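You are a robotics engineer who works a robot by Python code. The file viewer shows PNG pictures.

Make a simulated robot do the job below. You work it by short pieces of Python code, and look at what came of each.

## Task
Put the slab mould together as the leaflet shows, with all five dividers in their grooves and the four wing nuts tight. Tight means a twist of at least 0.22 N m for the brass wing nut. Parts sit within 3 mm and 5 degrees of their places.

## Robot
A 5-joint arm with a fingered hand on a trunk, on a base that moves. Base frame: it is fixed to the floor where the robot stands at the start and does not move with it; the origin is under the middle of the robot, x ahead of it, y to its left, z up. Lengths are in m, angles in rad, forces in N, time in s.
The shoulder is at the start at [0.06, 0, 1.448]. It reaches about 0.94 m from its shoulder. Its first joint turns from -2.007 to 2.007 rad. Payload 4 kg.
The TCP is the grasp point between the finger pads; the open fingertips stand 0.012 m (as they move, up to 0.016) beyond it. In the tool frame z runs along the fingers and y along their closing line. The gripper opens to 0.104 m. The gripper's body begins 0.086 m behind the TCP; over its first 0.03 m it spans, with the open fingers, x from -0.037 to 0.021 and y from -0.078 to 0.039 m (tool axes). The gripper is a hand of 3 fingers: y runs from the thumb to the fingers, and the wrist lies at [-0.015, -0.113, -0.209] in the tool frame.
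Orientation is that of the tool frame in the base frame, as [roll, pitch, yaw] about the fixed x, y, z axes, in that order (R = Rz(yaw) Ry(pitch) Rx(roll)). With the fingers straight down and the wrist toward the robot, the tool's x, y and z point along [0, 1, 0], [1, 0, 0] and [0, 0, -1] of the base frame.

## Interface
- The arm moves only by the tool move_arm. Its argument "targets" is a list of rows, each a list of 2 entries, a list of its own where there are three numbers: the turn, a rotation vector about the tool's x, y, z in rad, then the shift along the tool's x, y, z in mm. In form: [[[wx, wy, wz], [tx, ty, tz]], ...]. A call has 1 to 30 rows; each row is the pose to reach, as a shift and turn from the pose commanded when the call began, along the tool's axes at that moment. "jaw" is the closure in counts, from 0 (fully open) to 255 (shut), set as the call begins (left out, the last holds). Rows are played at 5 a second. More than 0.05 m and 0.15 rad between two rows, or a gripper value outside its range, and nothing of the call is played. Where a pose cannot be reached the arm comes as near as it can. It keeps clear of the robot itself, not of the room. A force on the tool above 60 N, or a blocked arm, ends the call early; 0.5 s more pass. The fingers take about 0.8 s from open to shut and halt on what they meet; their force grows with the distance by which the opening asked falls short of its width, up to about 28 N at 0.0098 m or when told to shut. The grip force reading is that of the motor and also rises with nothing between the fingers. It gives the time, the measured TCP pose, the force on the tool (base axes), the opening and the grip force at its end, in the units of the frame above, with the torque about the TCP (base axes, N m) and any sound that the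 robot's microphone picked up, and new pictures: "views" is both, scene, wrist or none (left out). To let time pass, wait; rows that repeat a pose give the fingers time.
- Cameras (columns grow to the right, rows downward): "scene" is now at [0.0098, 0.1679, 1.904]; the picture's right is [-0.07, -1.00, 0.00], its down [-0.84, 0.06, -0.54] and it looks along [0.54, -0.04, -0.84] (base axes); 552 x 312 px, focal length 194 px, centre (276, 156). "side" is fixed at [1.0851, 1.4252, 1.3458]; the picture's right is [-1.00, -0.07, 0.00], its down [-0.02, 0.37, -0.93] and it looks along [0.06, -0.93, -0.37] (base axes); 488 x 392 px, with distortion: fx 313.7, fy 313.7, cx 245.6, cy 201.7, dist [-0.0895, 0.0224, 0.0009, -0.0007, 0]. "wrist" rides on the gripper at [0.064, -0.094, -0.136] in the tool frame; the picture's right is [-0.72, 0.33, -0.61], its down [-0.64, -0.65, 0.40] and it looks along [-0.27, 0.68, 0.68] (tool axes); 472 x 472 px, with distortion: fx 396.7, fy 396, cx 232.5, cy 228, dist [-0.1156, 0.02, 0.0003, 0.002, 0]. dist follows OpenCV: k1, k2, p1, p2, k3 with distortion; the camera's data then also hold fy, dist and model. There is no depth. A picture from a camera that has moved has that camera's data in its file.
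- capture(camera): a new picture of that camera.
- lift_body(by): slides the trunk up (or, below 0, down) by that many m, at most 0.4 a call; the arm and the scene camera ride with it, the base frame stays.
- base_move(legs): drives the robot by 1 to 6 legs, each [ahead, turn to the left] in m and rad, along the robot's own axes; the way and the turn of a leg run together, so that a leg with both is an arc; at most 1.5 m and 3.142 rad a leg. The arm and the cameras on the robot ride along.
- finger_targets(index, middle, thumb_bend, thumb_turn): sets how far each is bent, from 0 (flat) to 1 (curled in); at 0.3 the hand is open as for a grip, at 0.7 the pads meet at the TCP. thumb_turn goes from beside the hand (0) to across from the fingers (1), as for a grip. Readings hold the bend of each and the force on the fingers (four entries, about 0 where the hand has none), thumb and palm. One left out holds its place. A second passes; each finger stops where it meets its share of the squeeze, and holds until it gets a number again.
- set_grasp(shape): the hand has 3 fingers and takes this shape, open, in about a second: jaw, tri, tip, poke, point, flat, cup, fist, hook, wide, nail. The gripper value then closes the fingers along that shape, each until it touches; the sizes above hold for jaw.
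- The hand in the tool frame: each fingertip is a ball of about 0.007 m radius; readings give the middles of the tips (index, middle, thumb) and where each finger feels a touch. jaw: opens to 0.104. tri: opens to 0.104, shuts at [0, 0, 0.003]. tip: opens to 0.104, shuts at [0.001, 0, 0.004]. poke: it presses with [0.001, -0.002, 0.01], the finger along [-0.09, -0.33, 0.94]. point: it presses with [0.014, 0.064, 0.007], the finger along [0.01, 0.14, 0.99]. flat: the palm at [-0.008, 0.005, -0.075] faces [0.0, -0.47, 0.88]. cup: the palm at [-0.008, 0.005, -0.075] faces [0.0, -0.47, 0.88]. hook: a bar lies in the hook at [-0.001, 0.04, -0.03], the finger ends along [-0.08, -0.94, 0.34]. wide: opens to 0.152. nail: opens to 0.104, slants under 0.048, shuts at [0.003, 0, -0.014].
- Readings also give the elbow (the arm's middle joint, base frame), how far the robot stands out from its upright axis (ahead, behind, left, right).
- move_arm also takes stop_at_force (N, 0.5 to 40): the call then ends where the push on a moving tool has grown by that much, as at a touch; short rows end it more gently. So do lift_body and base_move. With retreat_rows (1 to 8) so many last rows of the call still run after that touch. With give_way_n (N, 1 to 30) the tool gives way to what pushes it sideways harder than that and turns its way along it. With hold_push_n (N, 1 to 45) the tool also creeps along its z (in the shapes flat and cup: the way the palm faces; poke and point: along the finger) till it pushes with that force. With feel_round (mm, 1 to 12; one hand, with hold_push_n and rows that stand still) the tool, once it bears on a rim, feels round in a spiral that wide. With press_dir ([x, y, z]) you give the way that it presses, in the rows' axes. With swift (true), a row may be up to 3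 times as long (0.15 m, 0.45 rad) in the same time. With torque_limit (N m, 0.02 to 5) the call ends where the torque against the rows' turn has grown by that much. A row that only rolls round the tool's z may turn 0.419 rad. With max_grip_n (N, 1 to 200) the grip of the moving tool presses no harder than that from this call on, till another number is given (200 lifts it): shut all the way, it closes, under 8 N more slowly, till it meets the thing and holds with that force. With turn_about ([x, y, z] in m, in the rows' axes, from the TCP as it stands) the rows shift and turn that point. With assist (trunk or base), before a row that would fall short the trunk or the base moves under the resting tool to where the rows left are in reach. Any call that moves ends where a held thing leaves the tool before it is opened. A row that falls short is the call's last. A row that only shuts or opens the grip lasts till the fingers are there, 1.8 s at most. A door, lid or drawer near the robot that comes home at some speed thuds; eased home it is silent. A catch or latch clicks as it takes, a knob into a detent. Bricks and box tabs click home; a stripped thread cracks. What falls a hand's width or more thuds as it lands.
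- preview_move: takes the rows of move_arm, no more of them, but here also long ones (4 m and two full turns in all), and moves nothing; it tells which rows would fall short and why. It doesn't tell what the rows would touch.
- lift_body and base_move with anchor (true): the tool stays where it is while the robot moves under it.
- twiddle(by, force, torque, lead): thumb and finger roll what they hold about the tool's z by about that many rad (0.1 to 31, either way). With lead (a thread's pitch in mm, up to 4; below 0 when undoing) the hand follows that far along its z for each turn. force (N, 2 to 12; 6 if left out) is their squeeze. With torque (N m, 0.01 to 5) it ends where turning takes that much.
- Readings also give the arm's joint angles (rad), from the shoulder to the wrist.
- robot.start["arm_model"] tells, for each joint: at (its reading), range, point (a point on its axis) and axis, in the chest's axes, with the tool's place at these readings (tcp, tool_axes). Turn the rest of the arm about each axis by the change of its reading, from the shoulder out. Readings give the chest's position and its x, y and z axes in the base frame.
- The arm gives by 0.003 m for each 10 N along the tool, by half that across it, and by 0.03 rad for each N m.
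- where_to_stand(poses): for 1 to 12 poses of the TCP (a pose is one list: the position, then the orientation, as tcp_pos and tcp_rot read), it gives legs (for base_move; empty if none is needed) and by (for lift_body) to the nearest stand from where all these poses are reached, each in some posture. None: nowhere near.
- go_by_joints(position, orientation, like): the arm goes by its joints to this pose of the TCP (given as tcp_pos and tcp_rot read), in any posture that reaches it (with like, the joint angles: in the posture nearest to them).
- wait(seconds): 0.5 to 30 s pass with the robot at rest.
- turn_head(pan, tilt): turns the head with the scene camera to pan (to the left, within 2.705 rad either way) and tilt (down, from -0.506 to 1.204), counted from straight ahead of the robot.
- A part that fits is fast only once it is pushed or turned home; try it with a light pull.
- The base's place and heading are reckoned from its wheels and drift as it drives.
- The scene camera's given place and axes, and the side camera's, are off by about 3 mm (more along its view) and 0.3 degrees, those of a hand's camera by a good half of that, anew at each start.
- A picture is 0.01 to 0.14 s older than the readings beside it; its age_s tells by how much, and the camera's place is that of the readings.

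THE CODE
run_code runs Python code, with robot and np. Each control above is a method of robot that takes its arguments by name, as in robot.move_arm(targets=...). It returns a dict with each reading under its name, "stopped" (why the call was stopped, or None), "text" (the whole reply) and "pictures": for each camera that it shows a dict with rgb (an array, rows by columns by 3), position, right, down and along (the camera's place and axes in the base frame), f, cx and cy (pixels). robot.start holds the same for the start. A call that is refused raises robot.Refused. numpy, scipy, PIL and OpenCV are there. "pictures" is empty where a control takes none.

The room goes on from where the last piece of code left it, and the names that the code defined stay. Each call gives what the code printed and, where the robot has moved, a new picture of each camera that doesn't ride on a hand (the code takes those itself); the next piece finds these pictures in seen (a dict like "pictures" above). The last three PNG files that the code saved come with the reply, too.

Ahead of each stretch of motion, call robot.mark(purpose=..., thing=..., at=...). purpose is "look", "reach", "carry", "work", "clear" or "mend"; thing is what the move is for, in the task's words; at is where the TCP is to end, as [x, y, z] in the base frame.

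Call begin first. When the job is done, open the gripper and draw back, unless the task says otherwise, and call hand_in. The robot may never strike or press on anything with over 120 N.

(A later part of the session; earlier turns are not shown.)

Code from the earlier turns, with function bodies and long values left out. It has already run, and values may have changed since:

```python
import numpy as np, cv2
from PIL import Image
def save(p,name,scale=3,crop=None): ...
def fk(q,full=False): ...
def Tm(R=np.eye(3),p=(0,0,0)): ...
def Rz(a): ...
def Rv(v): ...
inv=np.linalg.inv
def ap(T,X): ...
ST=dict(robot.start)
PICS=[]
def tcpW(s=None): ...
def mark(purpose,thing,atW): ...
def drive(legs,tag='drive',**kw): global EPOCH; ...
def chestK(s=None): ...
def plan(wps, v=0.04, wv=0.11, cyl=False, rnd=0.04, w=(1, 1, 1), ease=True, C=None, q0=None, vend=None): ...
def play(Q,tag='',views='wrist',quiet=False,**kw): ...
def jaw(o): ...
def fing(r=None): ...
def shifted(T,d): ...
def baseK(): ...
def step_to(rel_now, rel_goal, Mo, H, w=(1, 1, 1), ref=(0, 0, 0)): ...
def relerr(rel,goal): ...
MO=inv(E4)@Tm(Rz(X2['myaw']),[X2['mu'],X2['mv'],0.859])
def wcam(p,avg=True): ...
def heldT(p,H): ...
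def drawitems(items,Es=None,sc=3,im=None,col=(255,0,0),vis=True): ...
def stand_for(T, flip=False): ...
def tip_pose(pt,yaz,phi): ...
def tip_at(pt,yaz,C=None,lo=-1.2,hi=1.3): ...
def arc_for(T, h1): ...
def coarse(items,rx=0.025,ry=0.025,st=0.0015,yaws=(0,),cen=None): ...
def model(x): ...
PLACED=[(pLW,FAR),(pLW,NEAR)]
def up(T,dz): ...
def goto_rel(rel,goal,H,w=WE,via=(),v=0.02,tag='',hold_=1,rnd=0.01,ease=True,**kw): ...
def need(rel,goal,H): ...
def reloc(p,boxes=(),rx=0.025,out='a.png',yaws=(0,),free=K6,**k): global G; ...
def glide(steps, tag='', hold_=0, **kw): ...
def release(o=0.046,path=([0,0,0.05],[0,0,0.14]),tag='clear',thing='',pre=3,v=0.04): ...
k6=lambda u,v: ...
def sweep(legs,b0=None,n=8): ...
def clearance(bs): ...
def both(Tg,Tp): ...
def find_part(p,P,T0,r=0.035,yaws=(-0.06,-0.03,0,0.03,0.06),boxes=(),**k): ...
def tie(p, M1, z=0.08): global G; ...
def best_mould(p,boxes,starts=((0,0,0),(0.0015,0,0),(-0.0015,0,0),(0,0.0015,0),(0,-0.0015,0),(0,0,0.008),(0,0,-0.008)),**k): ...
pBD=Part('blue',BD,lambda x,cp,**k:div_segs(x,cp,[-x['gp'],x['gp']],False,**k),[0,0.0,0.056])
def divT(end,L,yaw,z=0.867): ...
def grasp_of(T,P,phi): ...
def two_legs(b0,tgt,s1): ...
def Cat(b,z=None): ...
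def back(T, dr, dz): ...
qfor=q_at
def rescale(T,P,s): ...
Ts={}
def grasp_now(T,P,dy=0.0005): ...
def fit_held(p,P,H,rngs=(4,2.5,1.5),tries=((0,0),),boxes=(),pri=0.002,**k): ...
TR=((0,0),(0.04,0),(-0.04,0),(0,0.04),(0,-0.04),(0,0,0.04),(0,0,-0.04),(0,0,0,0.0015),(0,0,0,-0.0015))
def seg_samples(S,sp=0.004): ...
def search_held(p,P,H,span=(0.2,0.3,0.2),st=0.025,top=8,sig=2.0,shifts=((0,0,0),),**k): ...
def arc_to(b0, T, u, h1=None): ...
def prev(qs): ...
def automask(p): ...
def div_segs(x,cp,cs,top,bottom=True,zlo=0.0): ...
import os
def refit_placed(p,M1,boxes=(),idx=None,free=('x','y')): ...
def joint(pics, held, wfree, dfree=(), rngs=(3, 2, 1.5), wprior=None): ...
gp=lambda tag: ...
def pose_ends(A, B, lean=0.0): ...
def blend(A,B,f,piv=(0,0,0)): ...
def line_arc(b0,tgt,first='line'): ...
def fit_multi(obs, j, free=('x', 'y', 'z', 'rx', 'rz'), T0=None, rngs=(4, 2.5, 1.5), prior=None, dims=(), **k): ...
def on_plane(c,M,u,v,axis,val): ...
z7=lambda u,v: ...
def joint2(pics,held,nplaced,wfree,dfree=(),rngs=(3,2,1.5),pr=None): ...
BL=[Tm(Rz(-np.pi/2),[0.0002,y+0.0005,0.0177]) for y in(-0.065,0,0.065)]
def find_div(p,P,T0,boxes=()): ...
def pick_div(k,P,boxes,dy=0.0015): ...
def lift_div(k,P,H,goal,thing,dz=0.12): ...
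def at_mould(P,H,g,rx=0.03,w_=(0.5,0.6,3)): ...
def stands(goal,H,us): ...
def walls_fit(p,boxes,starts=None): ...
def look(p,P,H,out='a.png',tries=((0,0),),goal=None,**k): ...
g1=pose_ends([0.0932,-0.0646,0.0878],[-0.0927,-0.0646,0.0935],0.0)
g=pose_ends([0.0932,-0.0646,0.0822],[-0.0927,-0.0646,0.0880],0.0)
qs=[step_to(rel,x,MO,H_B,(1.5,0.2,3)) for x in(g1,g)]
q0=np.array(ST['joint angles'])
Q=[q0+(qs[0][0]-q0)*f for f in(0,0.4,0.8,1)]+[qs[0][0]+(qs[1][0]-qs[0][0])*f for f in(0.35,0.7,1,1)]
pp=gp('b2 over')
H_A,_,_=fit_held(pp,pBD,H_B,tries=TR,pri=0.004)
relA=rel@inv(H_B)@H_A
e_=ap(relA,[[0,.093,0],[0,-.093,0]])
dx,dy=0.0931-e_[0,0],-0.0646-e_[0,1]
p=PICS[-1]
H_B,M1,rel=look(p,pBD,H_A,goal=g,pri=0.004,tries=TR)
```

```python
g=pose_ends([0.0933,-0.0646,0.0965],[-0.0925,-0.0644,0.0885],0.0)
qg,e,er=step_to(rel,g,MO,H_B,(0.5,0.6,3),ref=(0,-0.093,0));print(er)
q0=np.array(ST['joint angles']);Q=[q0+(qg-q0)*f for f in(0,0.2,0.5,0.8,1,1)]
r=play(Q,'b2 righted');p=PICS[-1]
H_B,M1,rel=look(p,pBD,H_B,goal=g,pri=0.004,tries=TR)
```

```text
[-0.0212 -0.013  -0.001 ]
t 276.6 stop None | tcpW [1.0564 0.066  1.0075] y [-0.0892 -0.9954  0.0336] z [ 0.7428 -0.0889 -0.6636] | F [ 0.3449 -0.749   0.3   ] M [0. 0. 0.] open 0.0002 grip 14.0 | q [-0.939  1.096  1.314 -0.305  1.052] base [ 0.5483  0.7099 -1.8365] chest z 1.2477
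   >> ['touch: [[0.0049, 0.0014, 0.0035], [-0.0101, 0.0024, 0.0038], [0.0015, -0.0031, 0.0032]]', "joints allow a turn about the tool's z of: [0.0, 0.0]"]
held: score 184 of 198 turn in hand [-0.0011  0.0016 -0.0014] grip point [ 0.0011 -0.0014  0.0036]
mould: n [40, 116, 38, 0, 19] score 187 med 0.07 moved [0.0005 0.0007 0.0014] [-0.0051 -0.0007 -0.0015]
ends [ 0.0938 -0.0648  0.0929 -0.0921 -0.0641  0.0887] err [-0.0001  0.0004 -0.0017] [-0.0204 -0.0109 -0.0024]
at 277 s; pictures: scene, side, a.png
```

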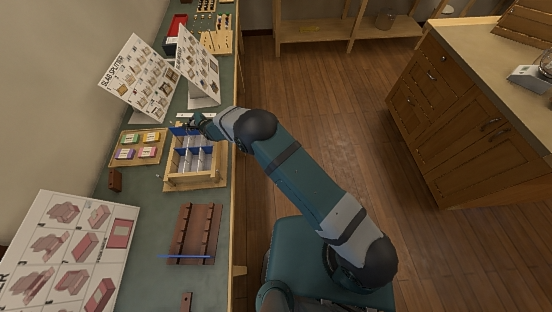

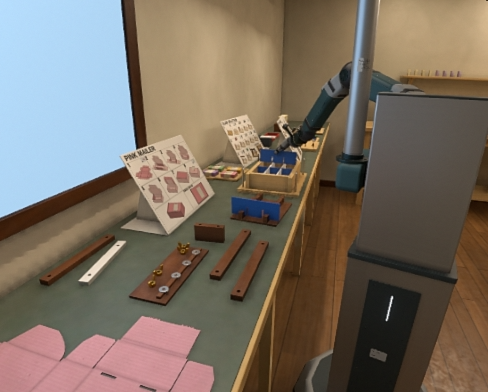

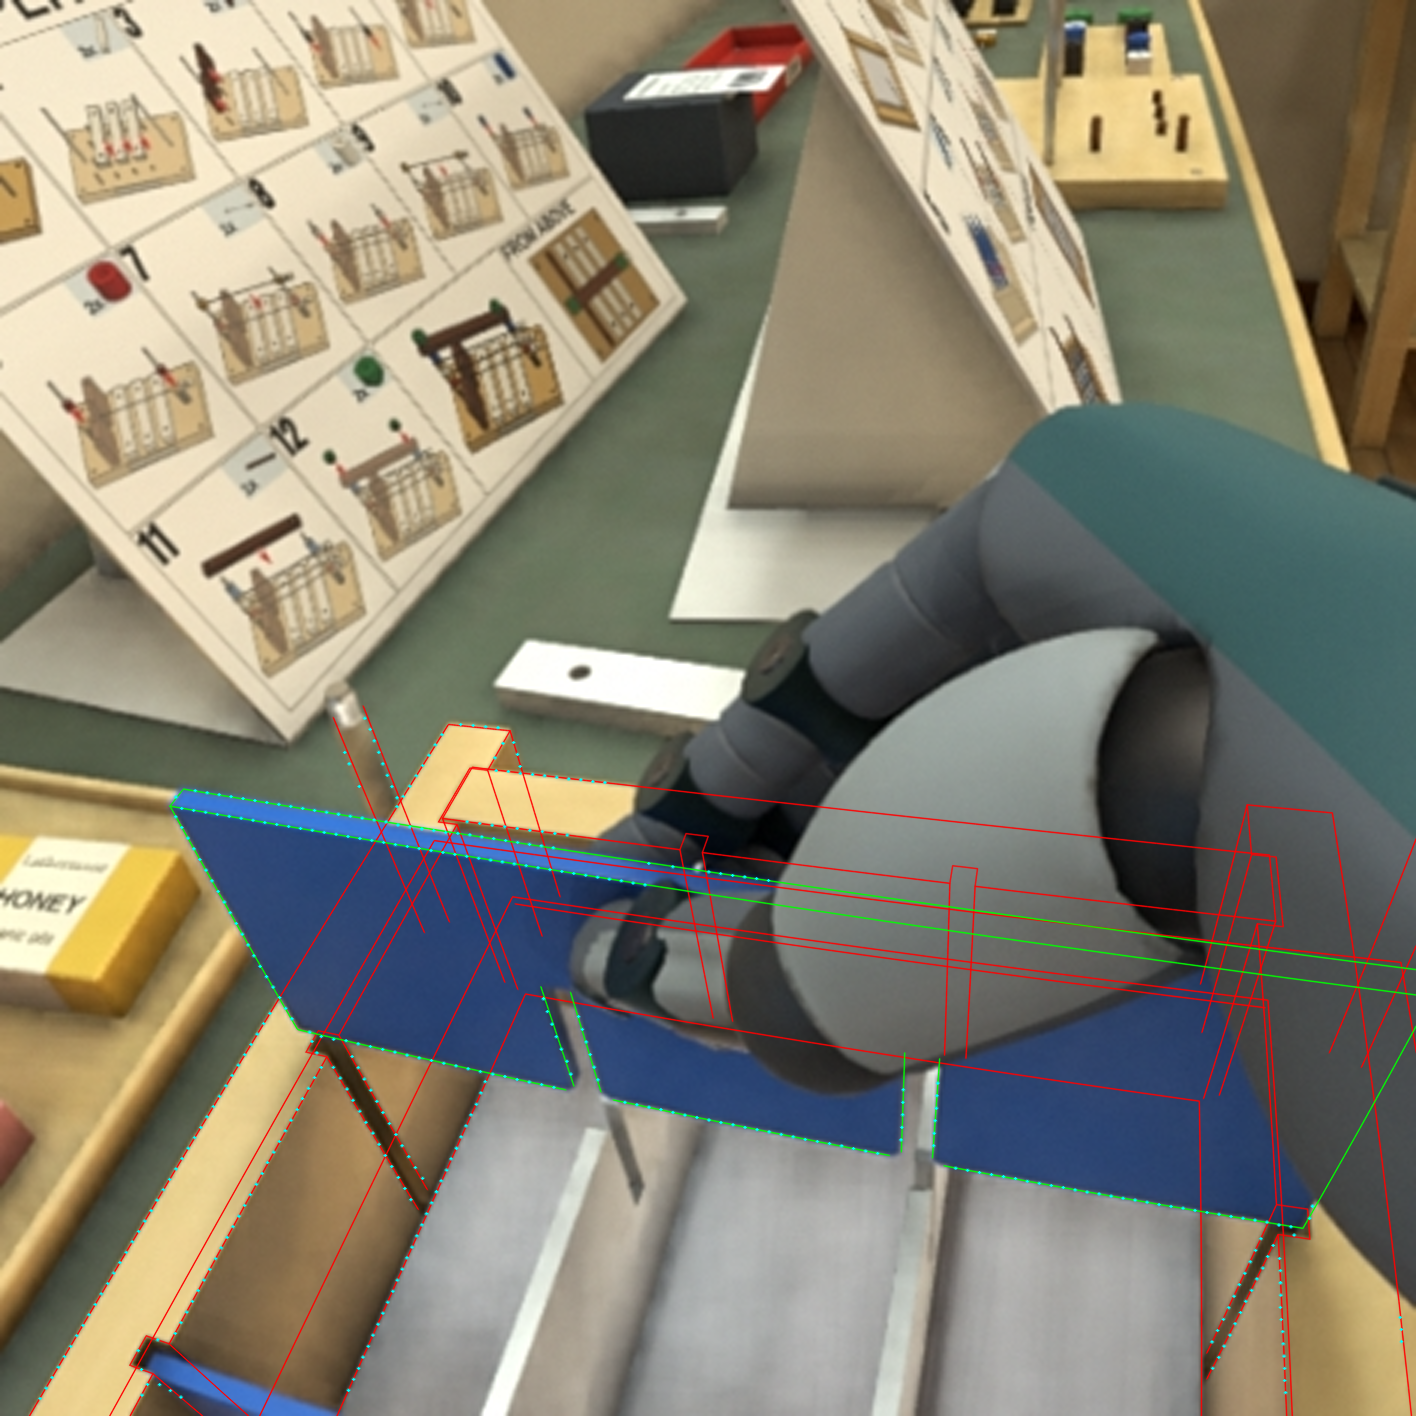

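```python
mark('carry','second blue divider',(MO@BL[0]@inv(H_B))[:3,3])
r=glide([([-0.0008,0,-0.0015],1),([-0.0008,0,-0.016],8)],tag='b2 enter',stop_at_force=2)
p=PICS[-1]
H_B,M1,rel=look(p,pBD,H_B,goal=BL[0],pri=0.004,tries=TR)
```

```text
t 278.8 stop None | tcpW [1.0551 0.0652 0.9919] y [-0.0889 -0.9955  0.0329] z [ 0.7435 -0.0883 -0.6629] | F [ 0.5238 -0.6129 -0.2   ] M [-0.0117  0.008  -0.01  ] open 0.0002 grip 14.1 | q [-0.939  1.129  1.299 -0.323  1.052] base [ 0.547  0.708 -1.835] chest z 1.2477
   >> ['touch: [[0.0051, 0.0009, 0.0039], [-0.0095, 0.0019, 0.0032], [0.0008, -0.0033, 0.0031]]', "joints allow a turn about the tool's z of: [0.0, 0.0]"]
held: score 178 of 195 turn in hand [-0.     -0.0025  0.0013] grip point [ 0.001  -0.0014  0.0036]
mould: n [42, 123, 36, 0, 30] score 194 med 0.10 moved [-0.0002 -0.0007  0.0008] [ 0.0008 -0.0019  0.004 ]
ends [ 0.0931 -0.0646  0.0771 -0.0928 -0.0632  0.0733] err [-0.0006 -0.      0.0575] [ 0.0208 -0.0186 -0.0077]
at 279 s; pictures: scene, side, a.png
```

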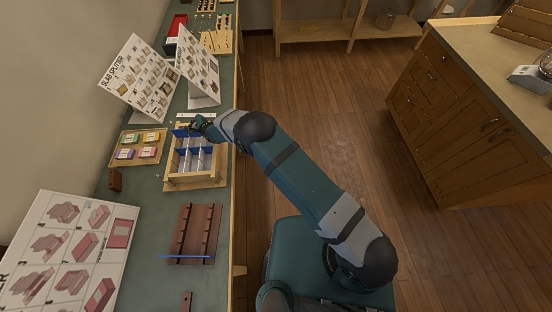

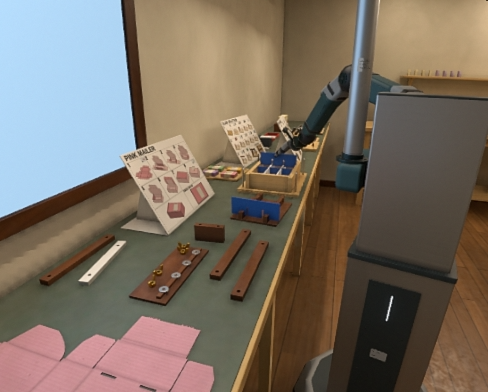

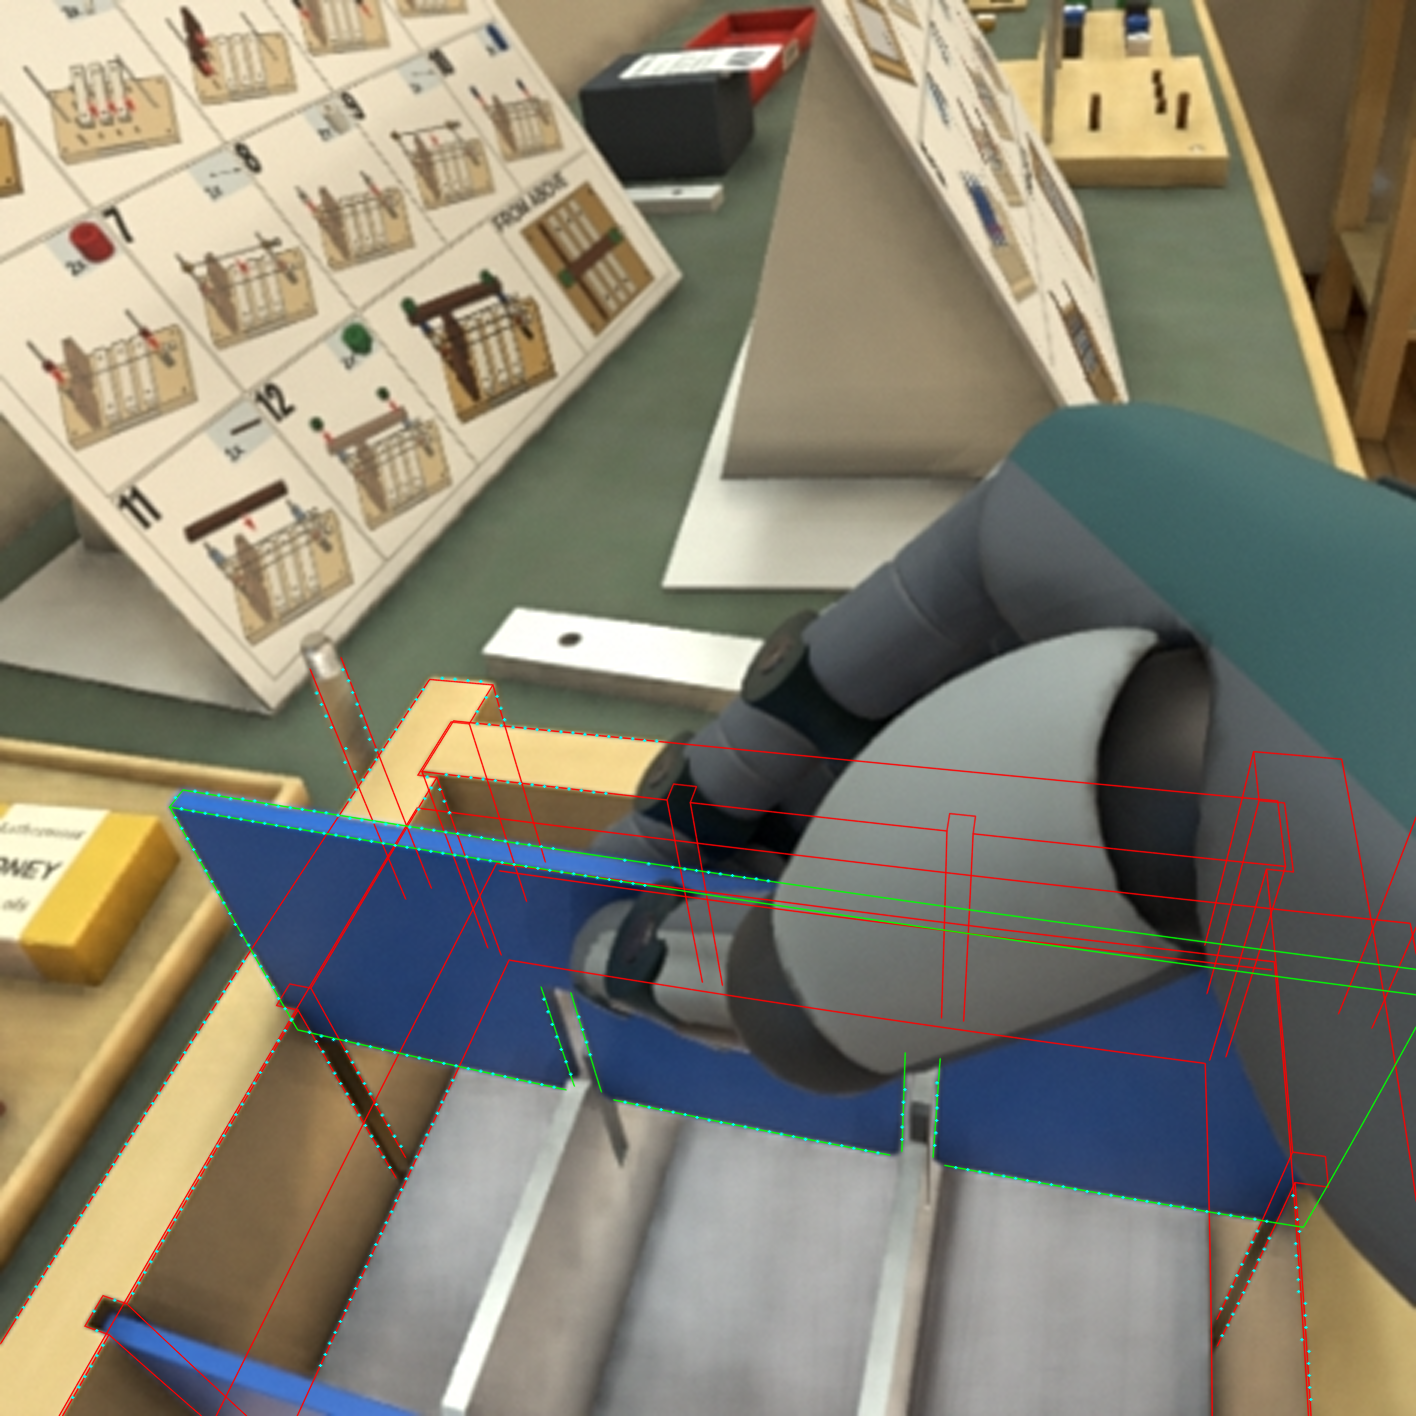

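```python
r=glide([([0.0005,-0.0004,-0.022],5),([0.0008,-0.0006,-0.032],4),([0.0012,-0.001,-0.050],5),([0.0013,-0.001,-0.061],5)],tag='b2 seat',stop_at_force=4)
p=PICS[-1];fing()
Th=heldT(p,H_B);M1,it2,Es2=walls_fit(p,[pBD.box(Th,0.002)]);rel=inv(M1)@Th;print(ap(rel,[[0,0.093,0],[0,-0.093,0],pBD.piv]));save(p,'a.png',3)
```

```text
t 283.3 stop stopped in row 19: the force on the tool changed by as much as was asked; the commanded pose now lies on the row's line, as far along as the tool got | tcpW [1.0566 0.0636 0.9361] y [-0.0886 -0.9952  0.0411] z [ 0.7392 -0.0934 -0.6669] | F [0.8733 0.7729 1.1   ] M [-0.0398  0.1045  0.05  ] open 0.0002 grip 14.1 | q [-0.939  1.269  1.199 -0.367  1.042] base [ 0.5496  0.7107 -1.8389] chest z 1.2476
   >> ['touch: [[0.005, 0.001, 0.0031], [-0.0119, 0.0003, 0.0032], [-0.0001, -0.0033, 0.003]]', "joints allow a turn about the tool's z of: [0.0, 0.0]", "stopped in row 19: the force on the tool changed by as much as was asked; the commanded pose now lies on the row's line, as far along as the tool got"]
bend [0.7, 0.7, 0.7, 1.0] ff [9.0, 7.2, 0.0, 0.0, 14.3, 0.1] tips [[0.0049, 0.005, 0.0047], [-0.0113, 0.0056, 0.0042], [0.0007, -0.0087, 0.0034]] touch [[0.005, 0.001, 0.0031], [-0.0119, 0.0003, 0.0032], [-0.0001, -0.0033, 0.003]]
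mould: n [36, 110, 0, 0, 70] score 187 med 0.09 moved [ 0.0007 -0.0001  0.0011] [ 0.0002 -0.0034  0.0022]
[[ 0.0939 -0.0664  0.021 ]
 [-0.092  -0.0656  0.0182]
 [ 0.0116 -0.0646  0.0743]]
at 283 s; pictures: scene, side, a.png
```

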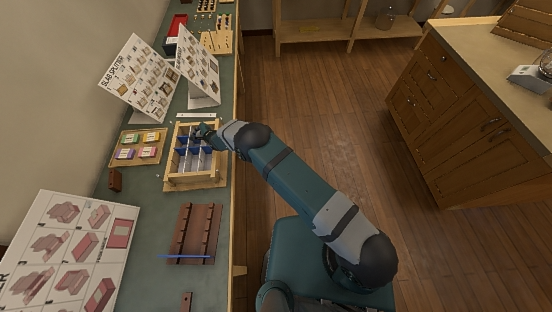

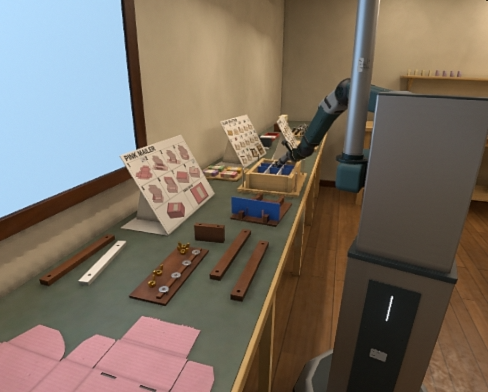

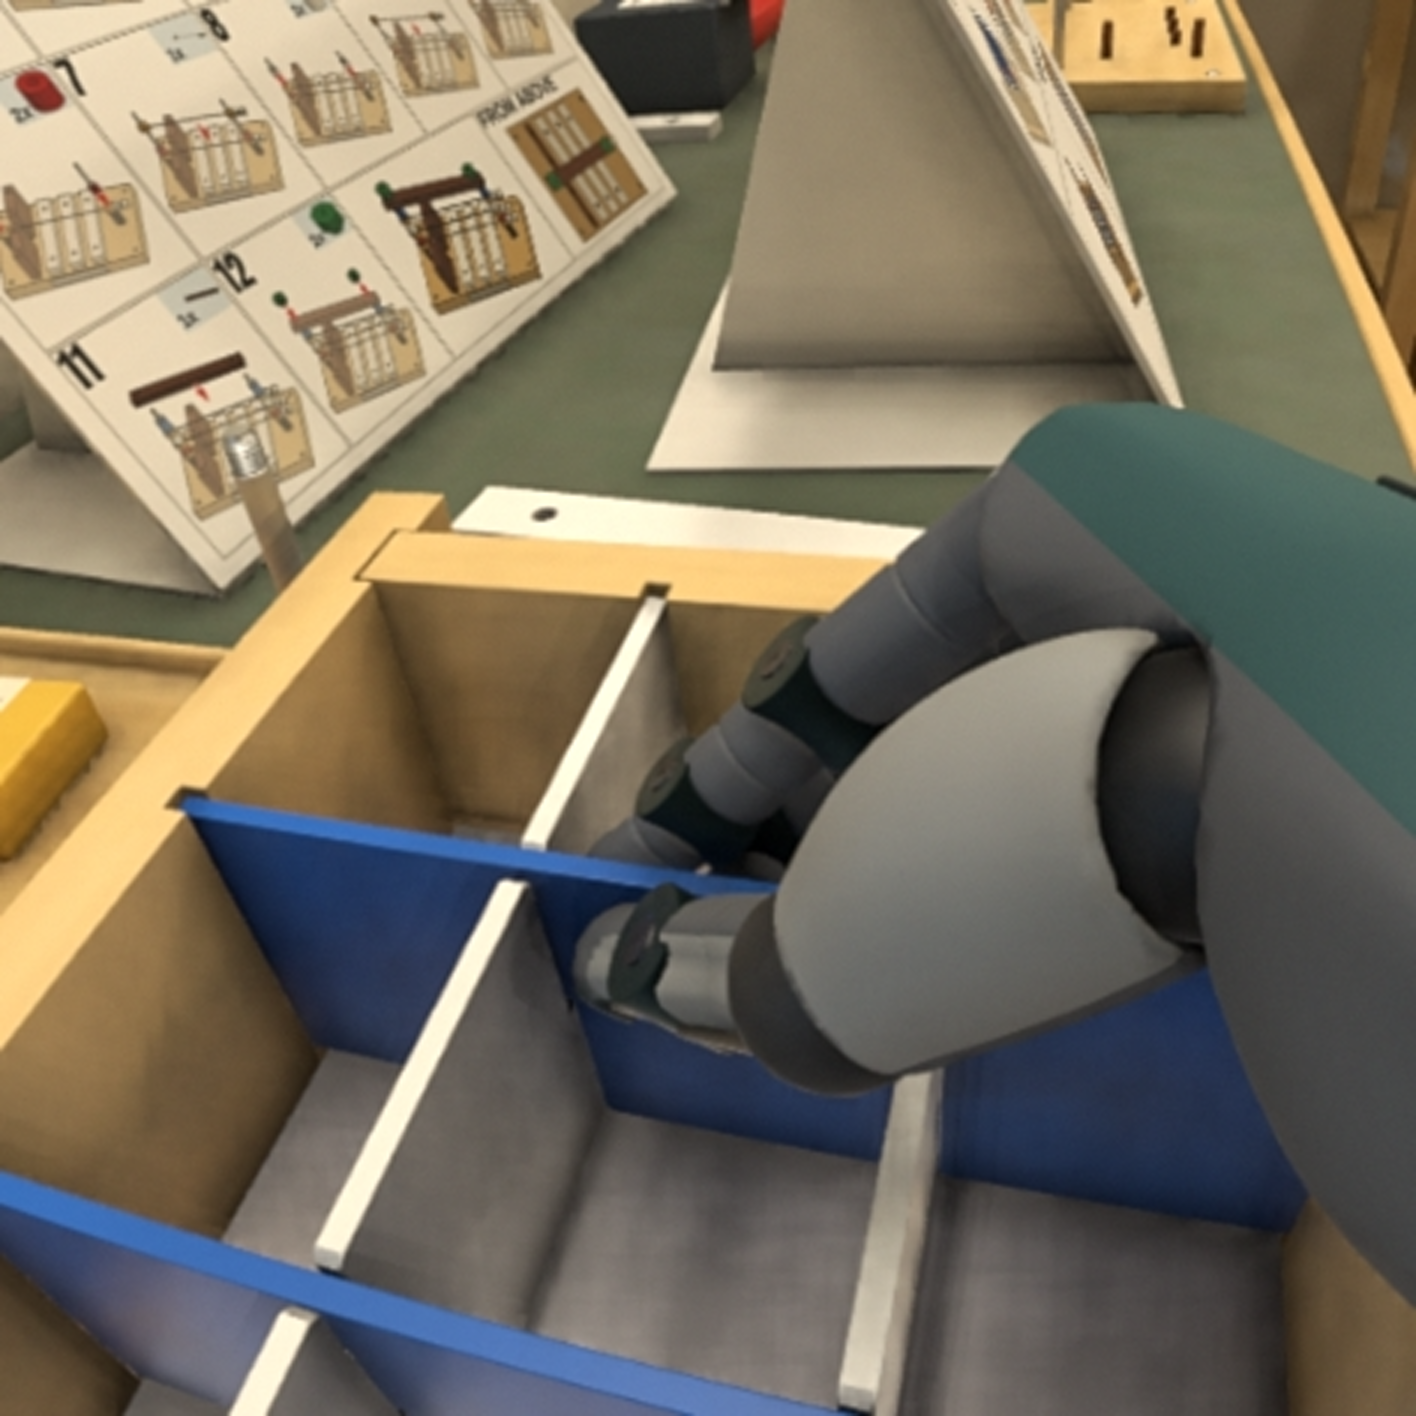

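```python
BL[0]=Tm(Rz(-np.pi/2-0.002),[0.0003,-0.0644,0.0177]);PLACED.append((pBD,BL[0]))
pBD.piv=np.array([0,0.010,0.0535])
Tg=grasp_of(Ts['b3'],pBD,np.radians(41));legs,bg=arc_to(baseK(),Tg,0.62);print(legs,bg,clearance(sweep(legs)))
qh=qfor(shifted(Tg,[0,0,0.10]),Cat(bg));T=tcpW();Q=plan([shifted(T,[0,0,0.075]),qh],v=0.04,rnd=0.025,cyl=True)
C=chestK();print(np.array([(C@fk(q))[:3,3] for q in Q]))
print(np.array([(Cat(b)@fk(qh))[:3,3] for b in sweep(legs,n=5)]))
```

```text
[[np.float64(-0.5026859687556267), np.float64(0.26238087395556986)]] [ 0.62    1.2093 -1.5744] 0.029838538045417976
[[ 1.0566  0.0636  0.9361]
 [ 1.0566  0.0636  0.9464]
 [ 1.0566  0.0636  0.967 ]
 [ 1.0558  0.0632  0.9928]
 [ 1.0322  0.0528  1.0117]
 [ 0.9928  0.0376  1.0154]
 [ 0.953   0.0247  1.0181]
 [ 0.913   0.0142  1.0208]
 [ 0.8731  0.0062  1.0235]
 [ 0.8391  0.0012  1.0258]
 [ 0.8166 -0.0011  1.0274]
 [ 0.8053 -0.002   1.0281]]
[[0.8663 0.1099 1.0281]
 [0.9214 0.2248 1.0281]
 [0.9703 0.3425 1.0281]
 [1.013  0.4626 1.0281]
 [1.0494 0.5847 1.0281]]
at 283 s; pictures: none, as the robot has not moved
```

```python
legs,bg=arc_to(baseK(),Tg,0.625);qh=qfor(shifted(Tg,[0,0,0.11]),Cat(bg));qh[0]=np.array(ST['joint angles'])[0]+0.08
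Q=plan([shifted(T,[0,0,0.07]),qh],v=0.04,rnd=0.025,cyl=True)
print((C@fk(qh))[:3,3],(Cat(bg)@fk(qh))[:3,3])
mark('clear','second blue divider',(C@fk(qh))[:3,3])
r=play([Q[0]]*2+Q,'b2 clear',jaw=jaw(0.020));pc=PICS[-1]
mark('reach','third blue divider',Tg[:3,3])
r=drive(legs,'to rack 5');P_s5=PICS[-1]
Tg,phi=grasp_now(Ts['b3'],pBD);print(np.degrees(phi))
Q=plan([shifted(Tg,[0,0,0.09]),shifted(Tg,[0,0,0.06])],v=0.04,rnd=0.04,cyl=True)
r=play(Q+[Q[-1]],'b3 approach');p=PICS[-1]
d=reloc(p,rx=0.025,yaws=(-0.04,-0.02,0,0.02,0.04),out=None)
M1,it2,Es2=walls_fit(p,[]);tie(p,M1)
Ts['b3'],it,Es=find_div(p,pBD,Ts['b3'],[])
Image.fromarray(drawitems(it,Es)).save('a.png');save(pc,'b.png',2)
print(np.degrees(grasp_now(Ts['b3'],pBD)[1]),baseK())
```

```text
[0.9603 0.0935 1.0381] [1.1679 0.6993 1.0381]
t 286.2 stop None | tcpW [0.9587 0.0952 1.0389] y [-0.1266 -0.992  -0.0035] z [ 0.6522 -0.0806 -0.7538] | F [ 0.0366 -0.1966  0.1   ] M [-0.0117  0.008   0.01  ] open 0.0202 grip 0.0 | q [-0.857  0.833  1.672 -0.283  0.969] base [ 0.5496  0.7107 -1.8389] chest z 1.2477
   >> ["joints allow a turn about the tool's z of: [0.0, 0.0]"]
t 289.0 stop None | tcpW [1.164  0.7023 1.0382] y [ 0.1267 -0.9919 -0.0057] z [ 0.6513  0.0876 -0.7538] | F [0.2766 0.1532 0.4   ] M [0.008  0.0117 0.02  ] open 0.0202 grip 0.1 | q [-0.857  0.833  1.67  -0.281  0.97 ] base [ 0.6142  1.1992 -1.5799] chest z 1.2485
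42.438181115529645
t 290.8 stop None | tcpW [1.048  0.586  0.9868] y [-0.1206 -0.9927 -0.0012] z [ 0.6702 -0.0805 -0.7378] | F [-0.1051 -0.5282  0.    ] M [ 0.0215 -0.0062  0.02  ] open 0.0202 grip 0.0 | q [-0.621  0.953  1.637 -0.389  0.99 ] base [ 0.6142  1.1989 -1.5799] chest z 1.2493
   >> ["joints allow a turn about the tool's z of: [0.0, 0.0]"]
n [168, 74, 51, 73, 50, 28, 19, 54, 56] median |res| 0.24 px x=-0.0000(0.0001) y=0.0024(0.0002) z=0.0017(0.0001) rx=-0.0031(0.0005) ry=-0.0025(0.0007) rz=0.0023(0.0006)
drift [ 0.0006 -0.0046  0.0017] [-0.0031 -0.0025  0.0023]
mould: n [169, 72, 51, 73, 50] score 295 med 0.19 moved [ 0.0003 -0.0003  0.0017] [-0.0033 -0.0026  0.0002]
[1.0411 0.586  0.8728] [ 0.0007 -0.0005 -0.1191] lean -0.000507551096167953 148 151
41.6110035383032 [ 0.6176  1.2053 -1.584 ]
at 291 s; pictures: scene, side, a.png, b.png
```

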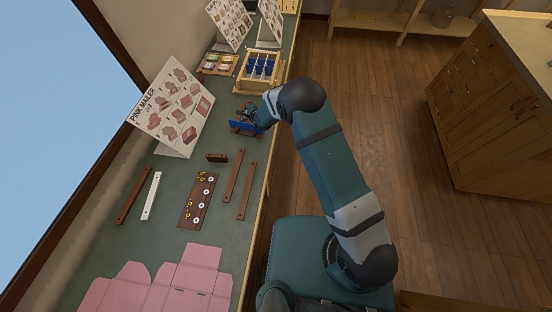

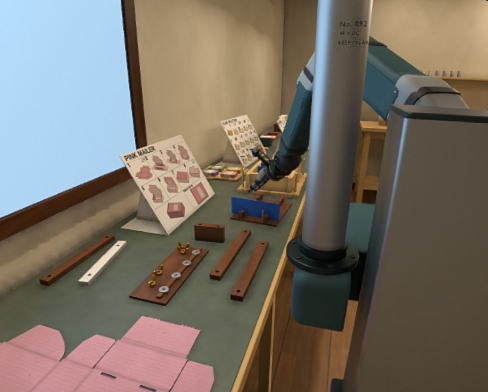

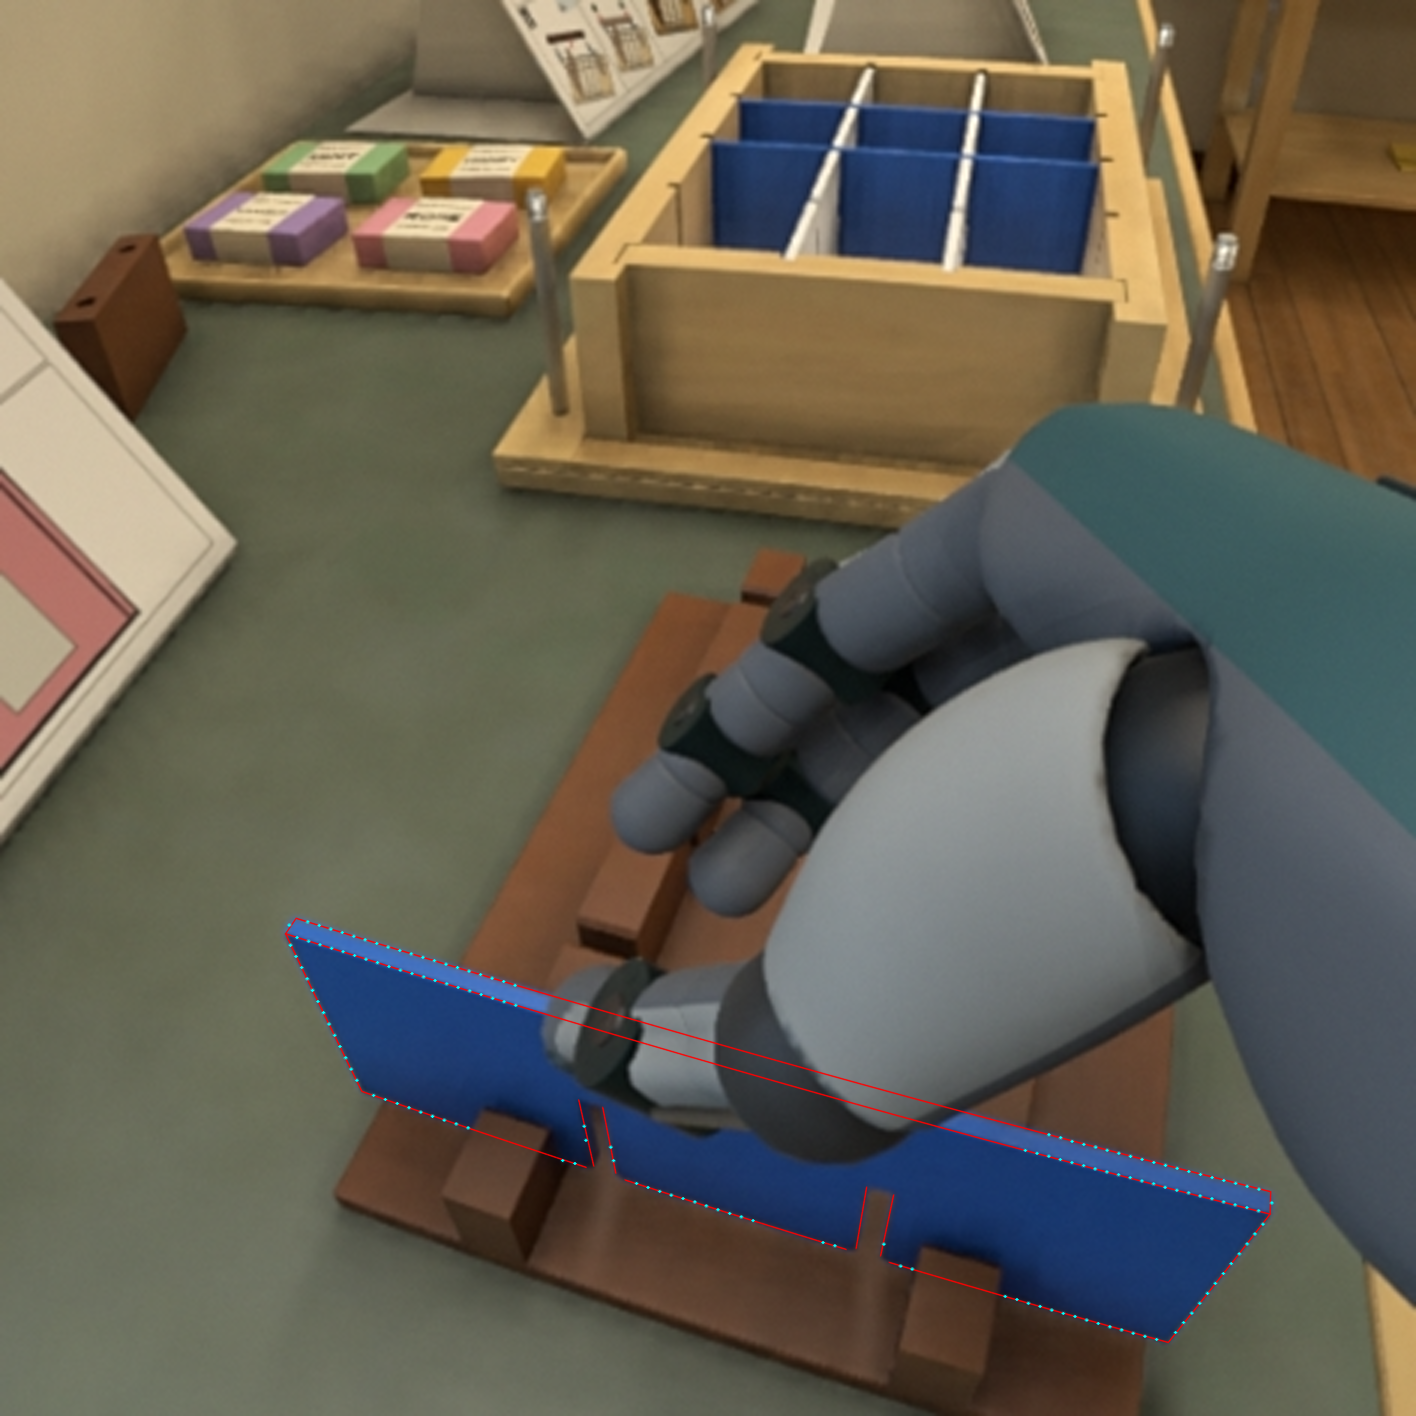

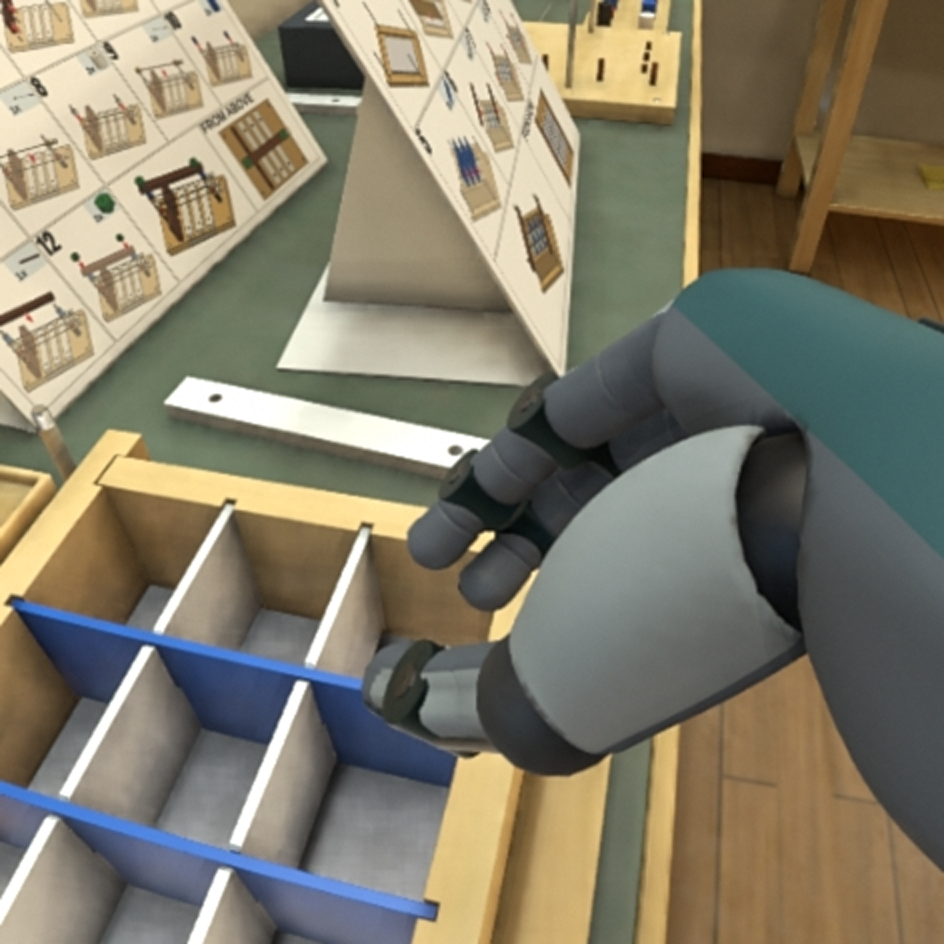

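```python
Ts['b3'][2,3]=0.8742
H_B=pick_div('b3',pBD,[],dy=0.0015);os.remove('b.png')
H_B=lift_div('b3',pBD,H_B,BL[2],'third blue divider');fing()
stands(BL[2],H_B,(0.57,0.58,0.59,0.60))
```

```text
phi 41.51866360464022
t 292.6 stop None | tcpW [1.0513 0.5815 0.9305] y [-0.1209 -0.9927  0.0019] z [ 0.6603 -0.0819 -0.7465] | F [-0.287   0.4557  0.8   ] M [-0.0124 -0.043  -0.01  ] open 0.0202 grip 0.1 | q [-0.616  1.098  1.536 -0.426  0.977] base [ 0.6165  1.2043 -1.5824] chest z 1.2493
   >> ["joints allow a turn about the tool's z of: [0.0, 0.0]"]
   >> ['mean force: [0.23, -0.01, 0.14]', 'touch: [[0.0074, -0.0002, 0.0035], [-0.0107, 0.0003, 0.0035], [0.0004, -0.0037, 0.0038]]', "joints allow a turn about the tool's z of: [0.0, 0.0]"]
bend [0.7, 0.71, 0.69, 1.0] ff [9.1, 3.4, 0.1, 0.0, 13.0, 0.0] tips [[0.0067, 0.0047, 0.0045], [-0.0111, 0.0058, 0.0024], [0.0001, -0.0094, 0.0019]] touch [[0.0074, -0.0002, 0.0035], [-0.0107, 0.0003, 0.0035], [0.0004, -0.0037, 0.0038]]
t 294.1 stop None | tcpW [1.0511 0.5813 0.93  ] y [-0.1208 -0.9927 -0.0004] z [ 0.6605 -0.08   -0.7465] | F [-0.7246  0.0703  0.8   ] M [ 0.0393  0.0072 -0.04  ] open 0.0005 grip 14.1 | q [-0.616  1.1    1.536 -0.426  0.977] base [ 0.6165  1.2043 -1.5824] chest z 1.2493
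held: score 189 of 201 turn in hand [0.0124 0.0138 0.007 ] grip point [-0.0005 -0.0022  0.0024]
[[-0.1118  0.9936 -0.0139  1.0429]
 [-0.9936 -0.1119 -0.0123  0.5849]
 [-0.0138  0.0125  0.9998  0.8744]
 [ 0.      0.      0.      1.    ]]
t 296.0 stop None | tcpW [1.0525 0.5824 1.0507] y [-0.1188 -0.9929 -0.0004] z [ 0.6607 -0.0787 -0.7465] | F [0.0342 0.9213 0.2   ] M [-0.0295 -0.0054  0.    ] open 0.0001 grip 13.9 | q [-0.618  0.826  1.646 -0.26   0.979] base [ 0.6165  1.2043 -1.5824] chest z 1.2493
   >> ['touch: [[0.0058, 0.0, 0.0041], [-0.0113, 0.0011, 0.0035], [0.001, -0.0045, 0.0035]]', "joints allow a turn about the tool's z of: [0.0, 0.0]"]
held: score 194 of 212 turn in hand [0.0075 0.0368 0.0898] grip point [-0.0007 -0.002   0.0029]
[[-0.0193  0.9996 -0.0243  1.0448]
 [-0.9986 -0.0205 -0.0485  0.5863]
 [-0.049   0.0233  0.9986  0.9943]
 [ 0.      0.      0.      1.    ]]
bend [0.7, 0.7, 0.69, 1.0] ff [8.7, 4.3, 0.0, 0.1, 13.0, 0.0] tips [[0.0059, 0.004, 0.0039], [-0.0116, 0.0068, 0.0039], [0.0001, -0.0094, 0.0019]] touch [[0.0058, 0.0, 0.0041], [-0.0113, 0.0011, 0.0035], [0.001, -0.0045, 0.0035]]
[[ 0.2288 -0.4095]] [ 0.57    0.9817 -1.9927] far 0.119 [0.7158 0.2465 0.9945]
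[[ 0.2494 -0.29  ]] [ 0.58    0.9582 -1.8732] [-0.8719  1.7128  0.2149  0.2543  0.9203] 0.106 [0.8124 0.2455 0.9945]
[[ 0.2706 -0.1899]] [ 0.59    0.935  -1.7731] [-0.7719  1.4312  0.7869 -0.0358  0.9202] 0.103 [0.8924 0.2491 0.9945]
[[ 0.292  -0.1051]] [ 0.6     0.9123 -1.6883] [-0.6871  1.3252  1.0159 -0.1587  0.9202] 0.098 [0.9594 0.2545 0.9945]
at 296 s; pictures: scene, side, a.png
```

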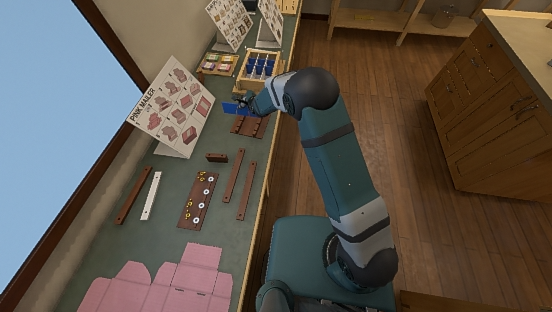

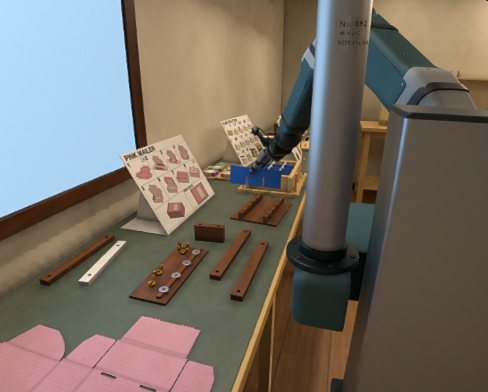

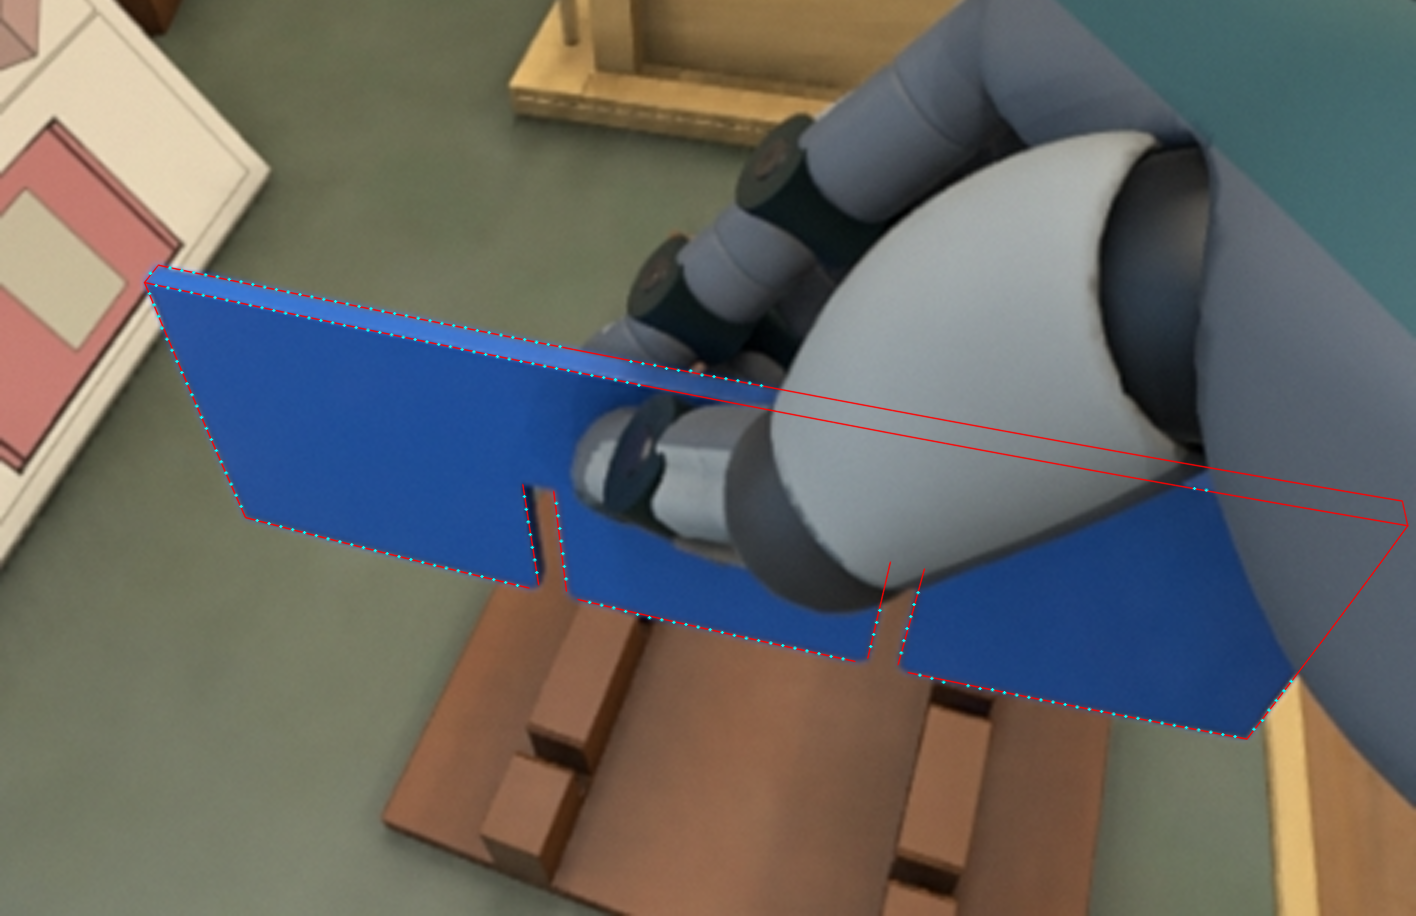

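```python
gE=up(BL[2],0.074)@Tm(Rv([0.025,0.01,0]))
lg,be=arc_to(baseK(),MO@gE@inv(H_B),0.61);print(lg,be,clearance(sweep(lg)))
r=drive(lg,'to mould b3')
p,H_B,M1,rel=at_mould(pBD,H_B,gE)
```

```text
[[np.float64(0.3428486455971273), np.float64(-0.027431632955423255)]] [ 0.61    0.8609 -1.6106] 0.06013753496736662
t 298.7 stop None | tcpW [1.0275 0.237  1.0509] y [-0.1426 -0.9898 -0.0004] z [ 0.6594 -0.0946 -0.7458] | F [-0.2328  0.1606 -0.9   ] M [-0.0277 -0.0153 -0.01  ] open 0.0005 grip 14.0 | q [-0.62   0.826  1.646 -0.26   0.979] base [ 0.6065  0.8663 -1.6114] chest z 1.2488
held: score 190 of 213 turn in hand [ 0.0029  0.0044 -0.0017] grip point [-0.001  -0.002   0.0027]
n [44, 164, 33, 108, 55, 74, 14, 35, 43] median |res| 0.24 px x=-0.0006(0.0001) y=-0.0003(0.0001) z=0.0017(0.0001) rx=-0.0029(0.0005) ry=-0.0076(0.0009) rz=0.0035(0.0003)
drift [0.0023 0.0027 0.0017] [-0.0029 -0.0076  0.0035]
held: score 190 of 213 turn in hand [ 0. -0.  0.] grip point [-0.001  -0.002   0.0027]
mould: n [41, 153, 31, 108, 53] score 310 med 0.12 moved [ 0.0008 -0.0004  0.0013] [-0.0034 -0.0046  0.0002]
ends [ 0.061   0.1053  0.1365 -0.1249  0.1106  0.1325] err [-0.0429 -0.0311  0.0432] [-0.0028  0.0457 -0.0286]
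[ 0.6095  0.8672 -1.6128] (np.float64(0.005638935188494468), np.float64(0.5658241194951974))
[-0.6264  1.0304  1.3976 -0.2553  0.9433] [ 0.  0. -0.] [-0.0046 -0.0024 -0.0002]
at 299 s; pictures: scene, side, a.png
```

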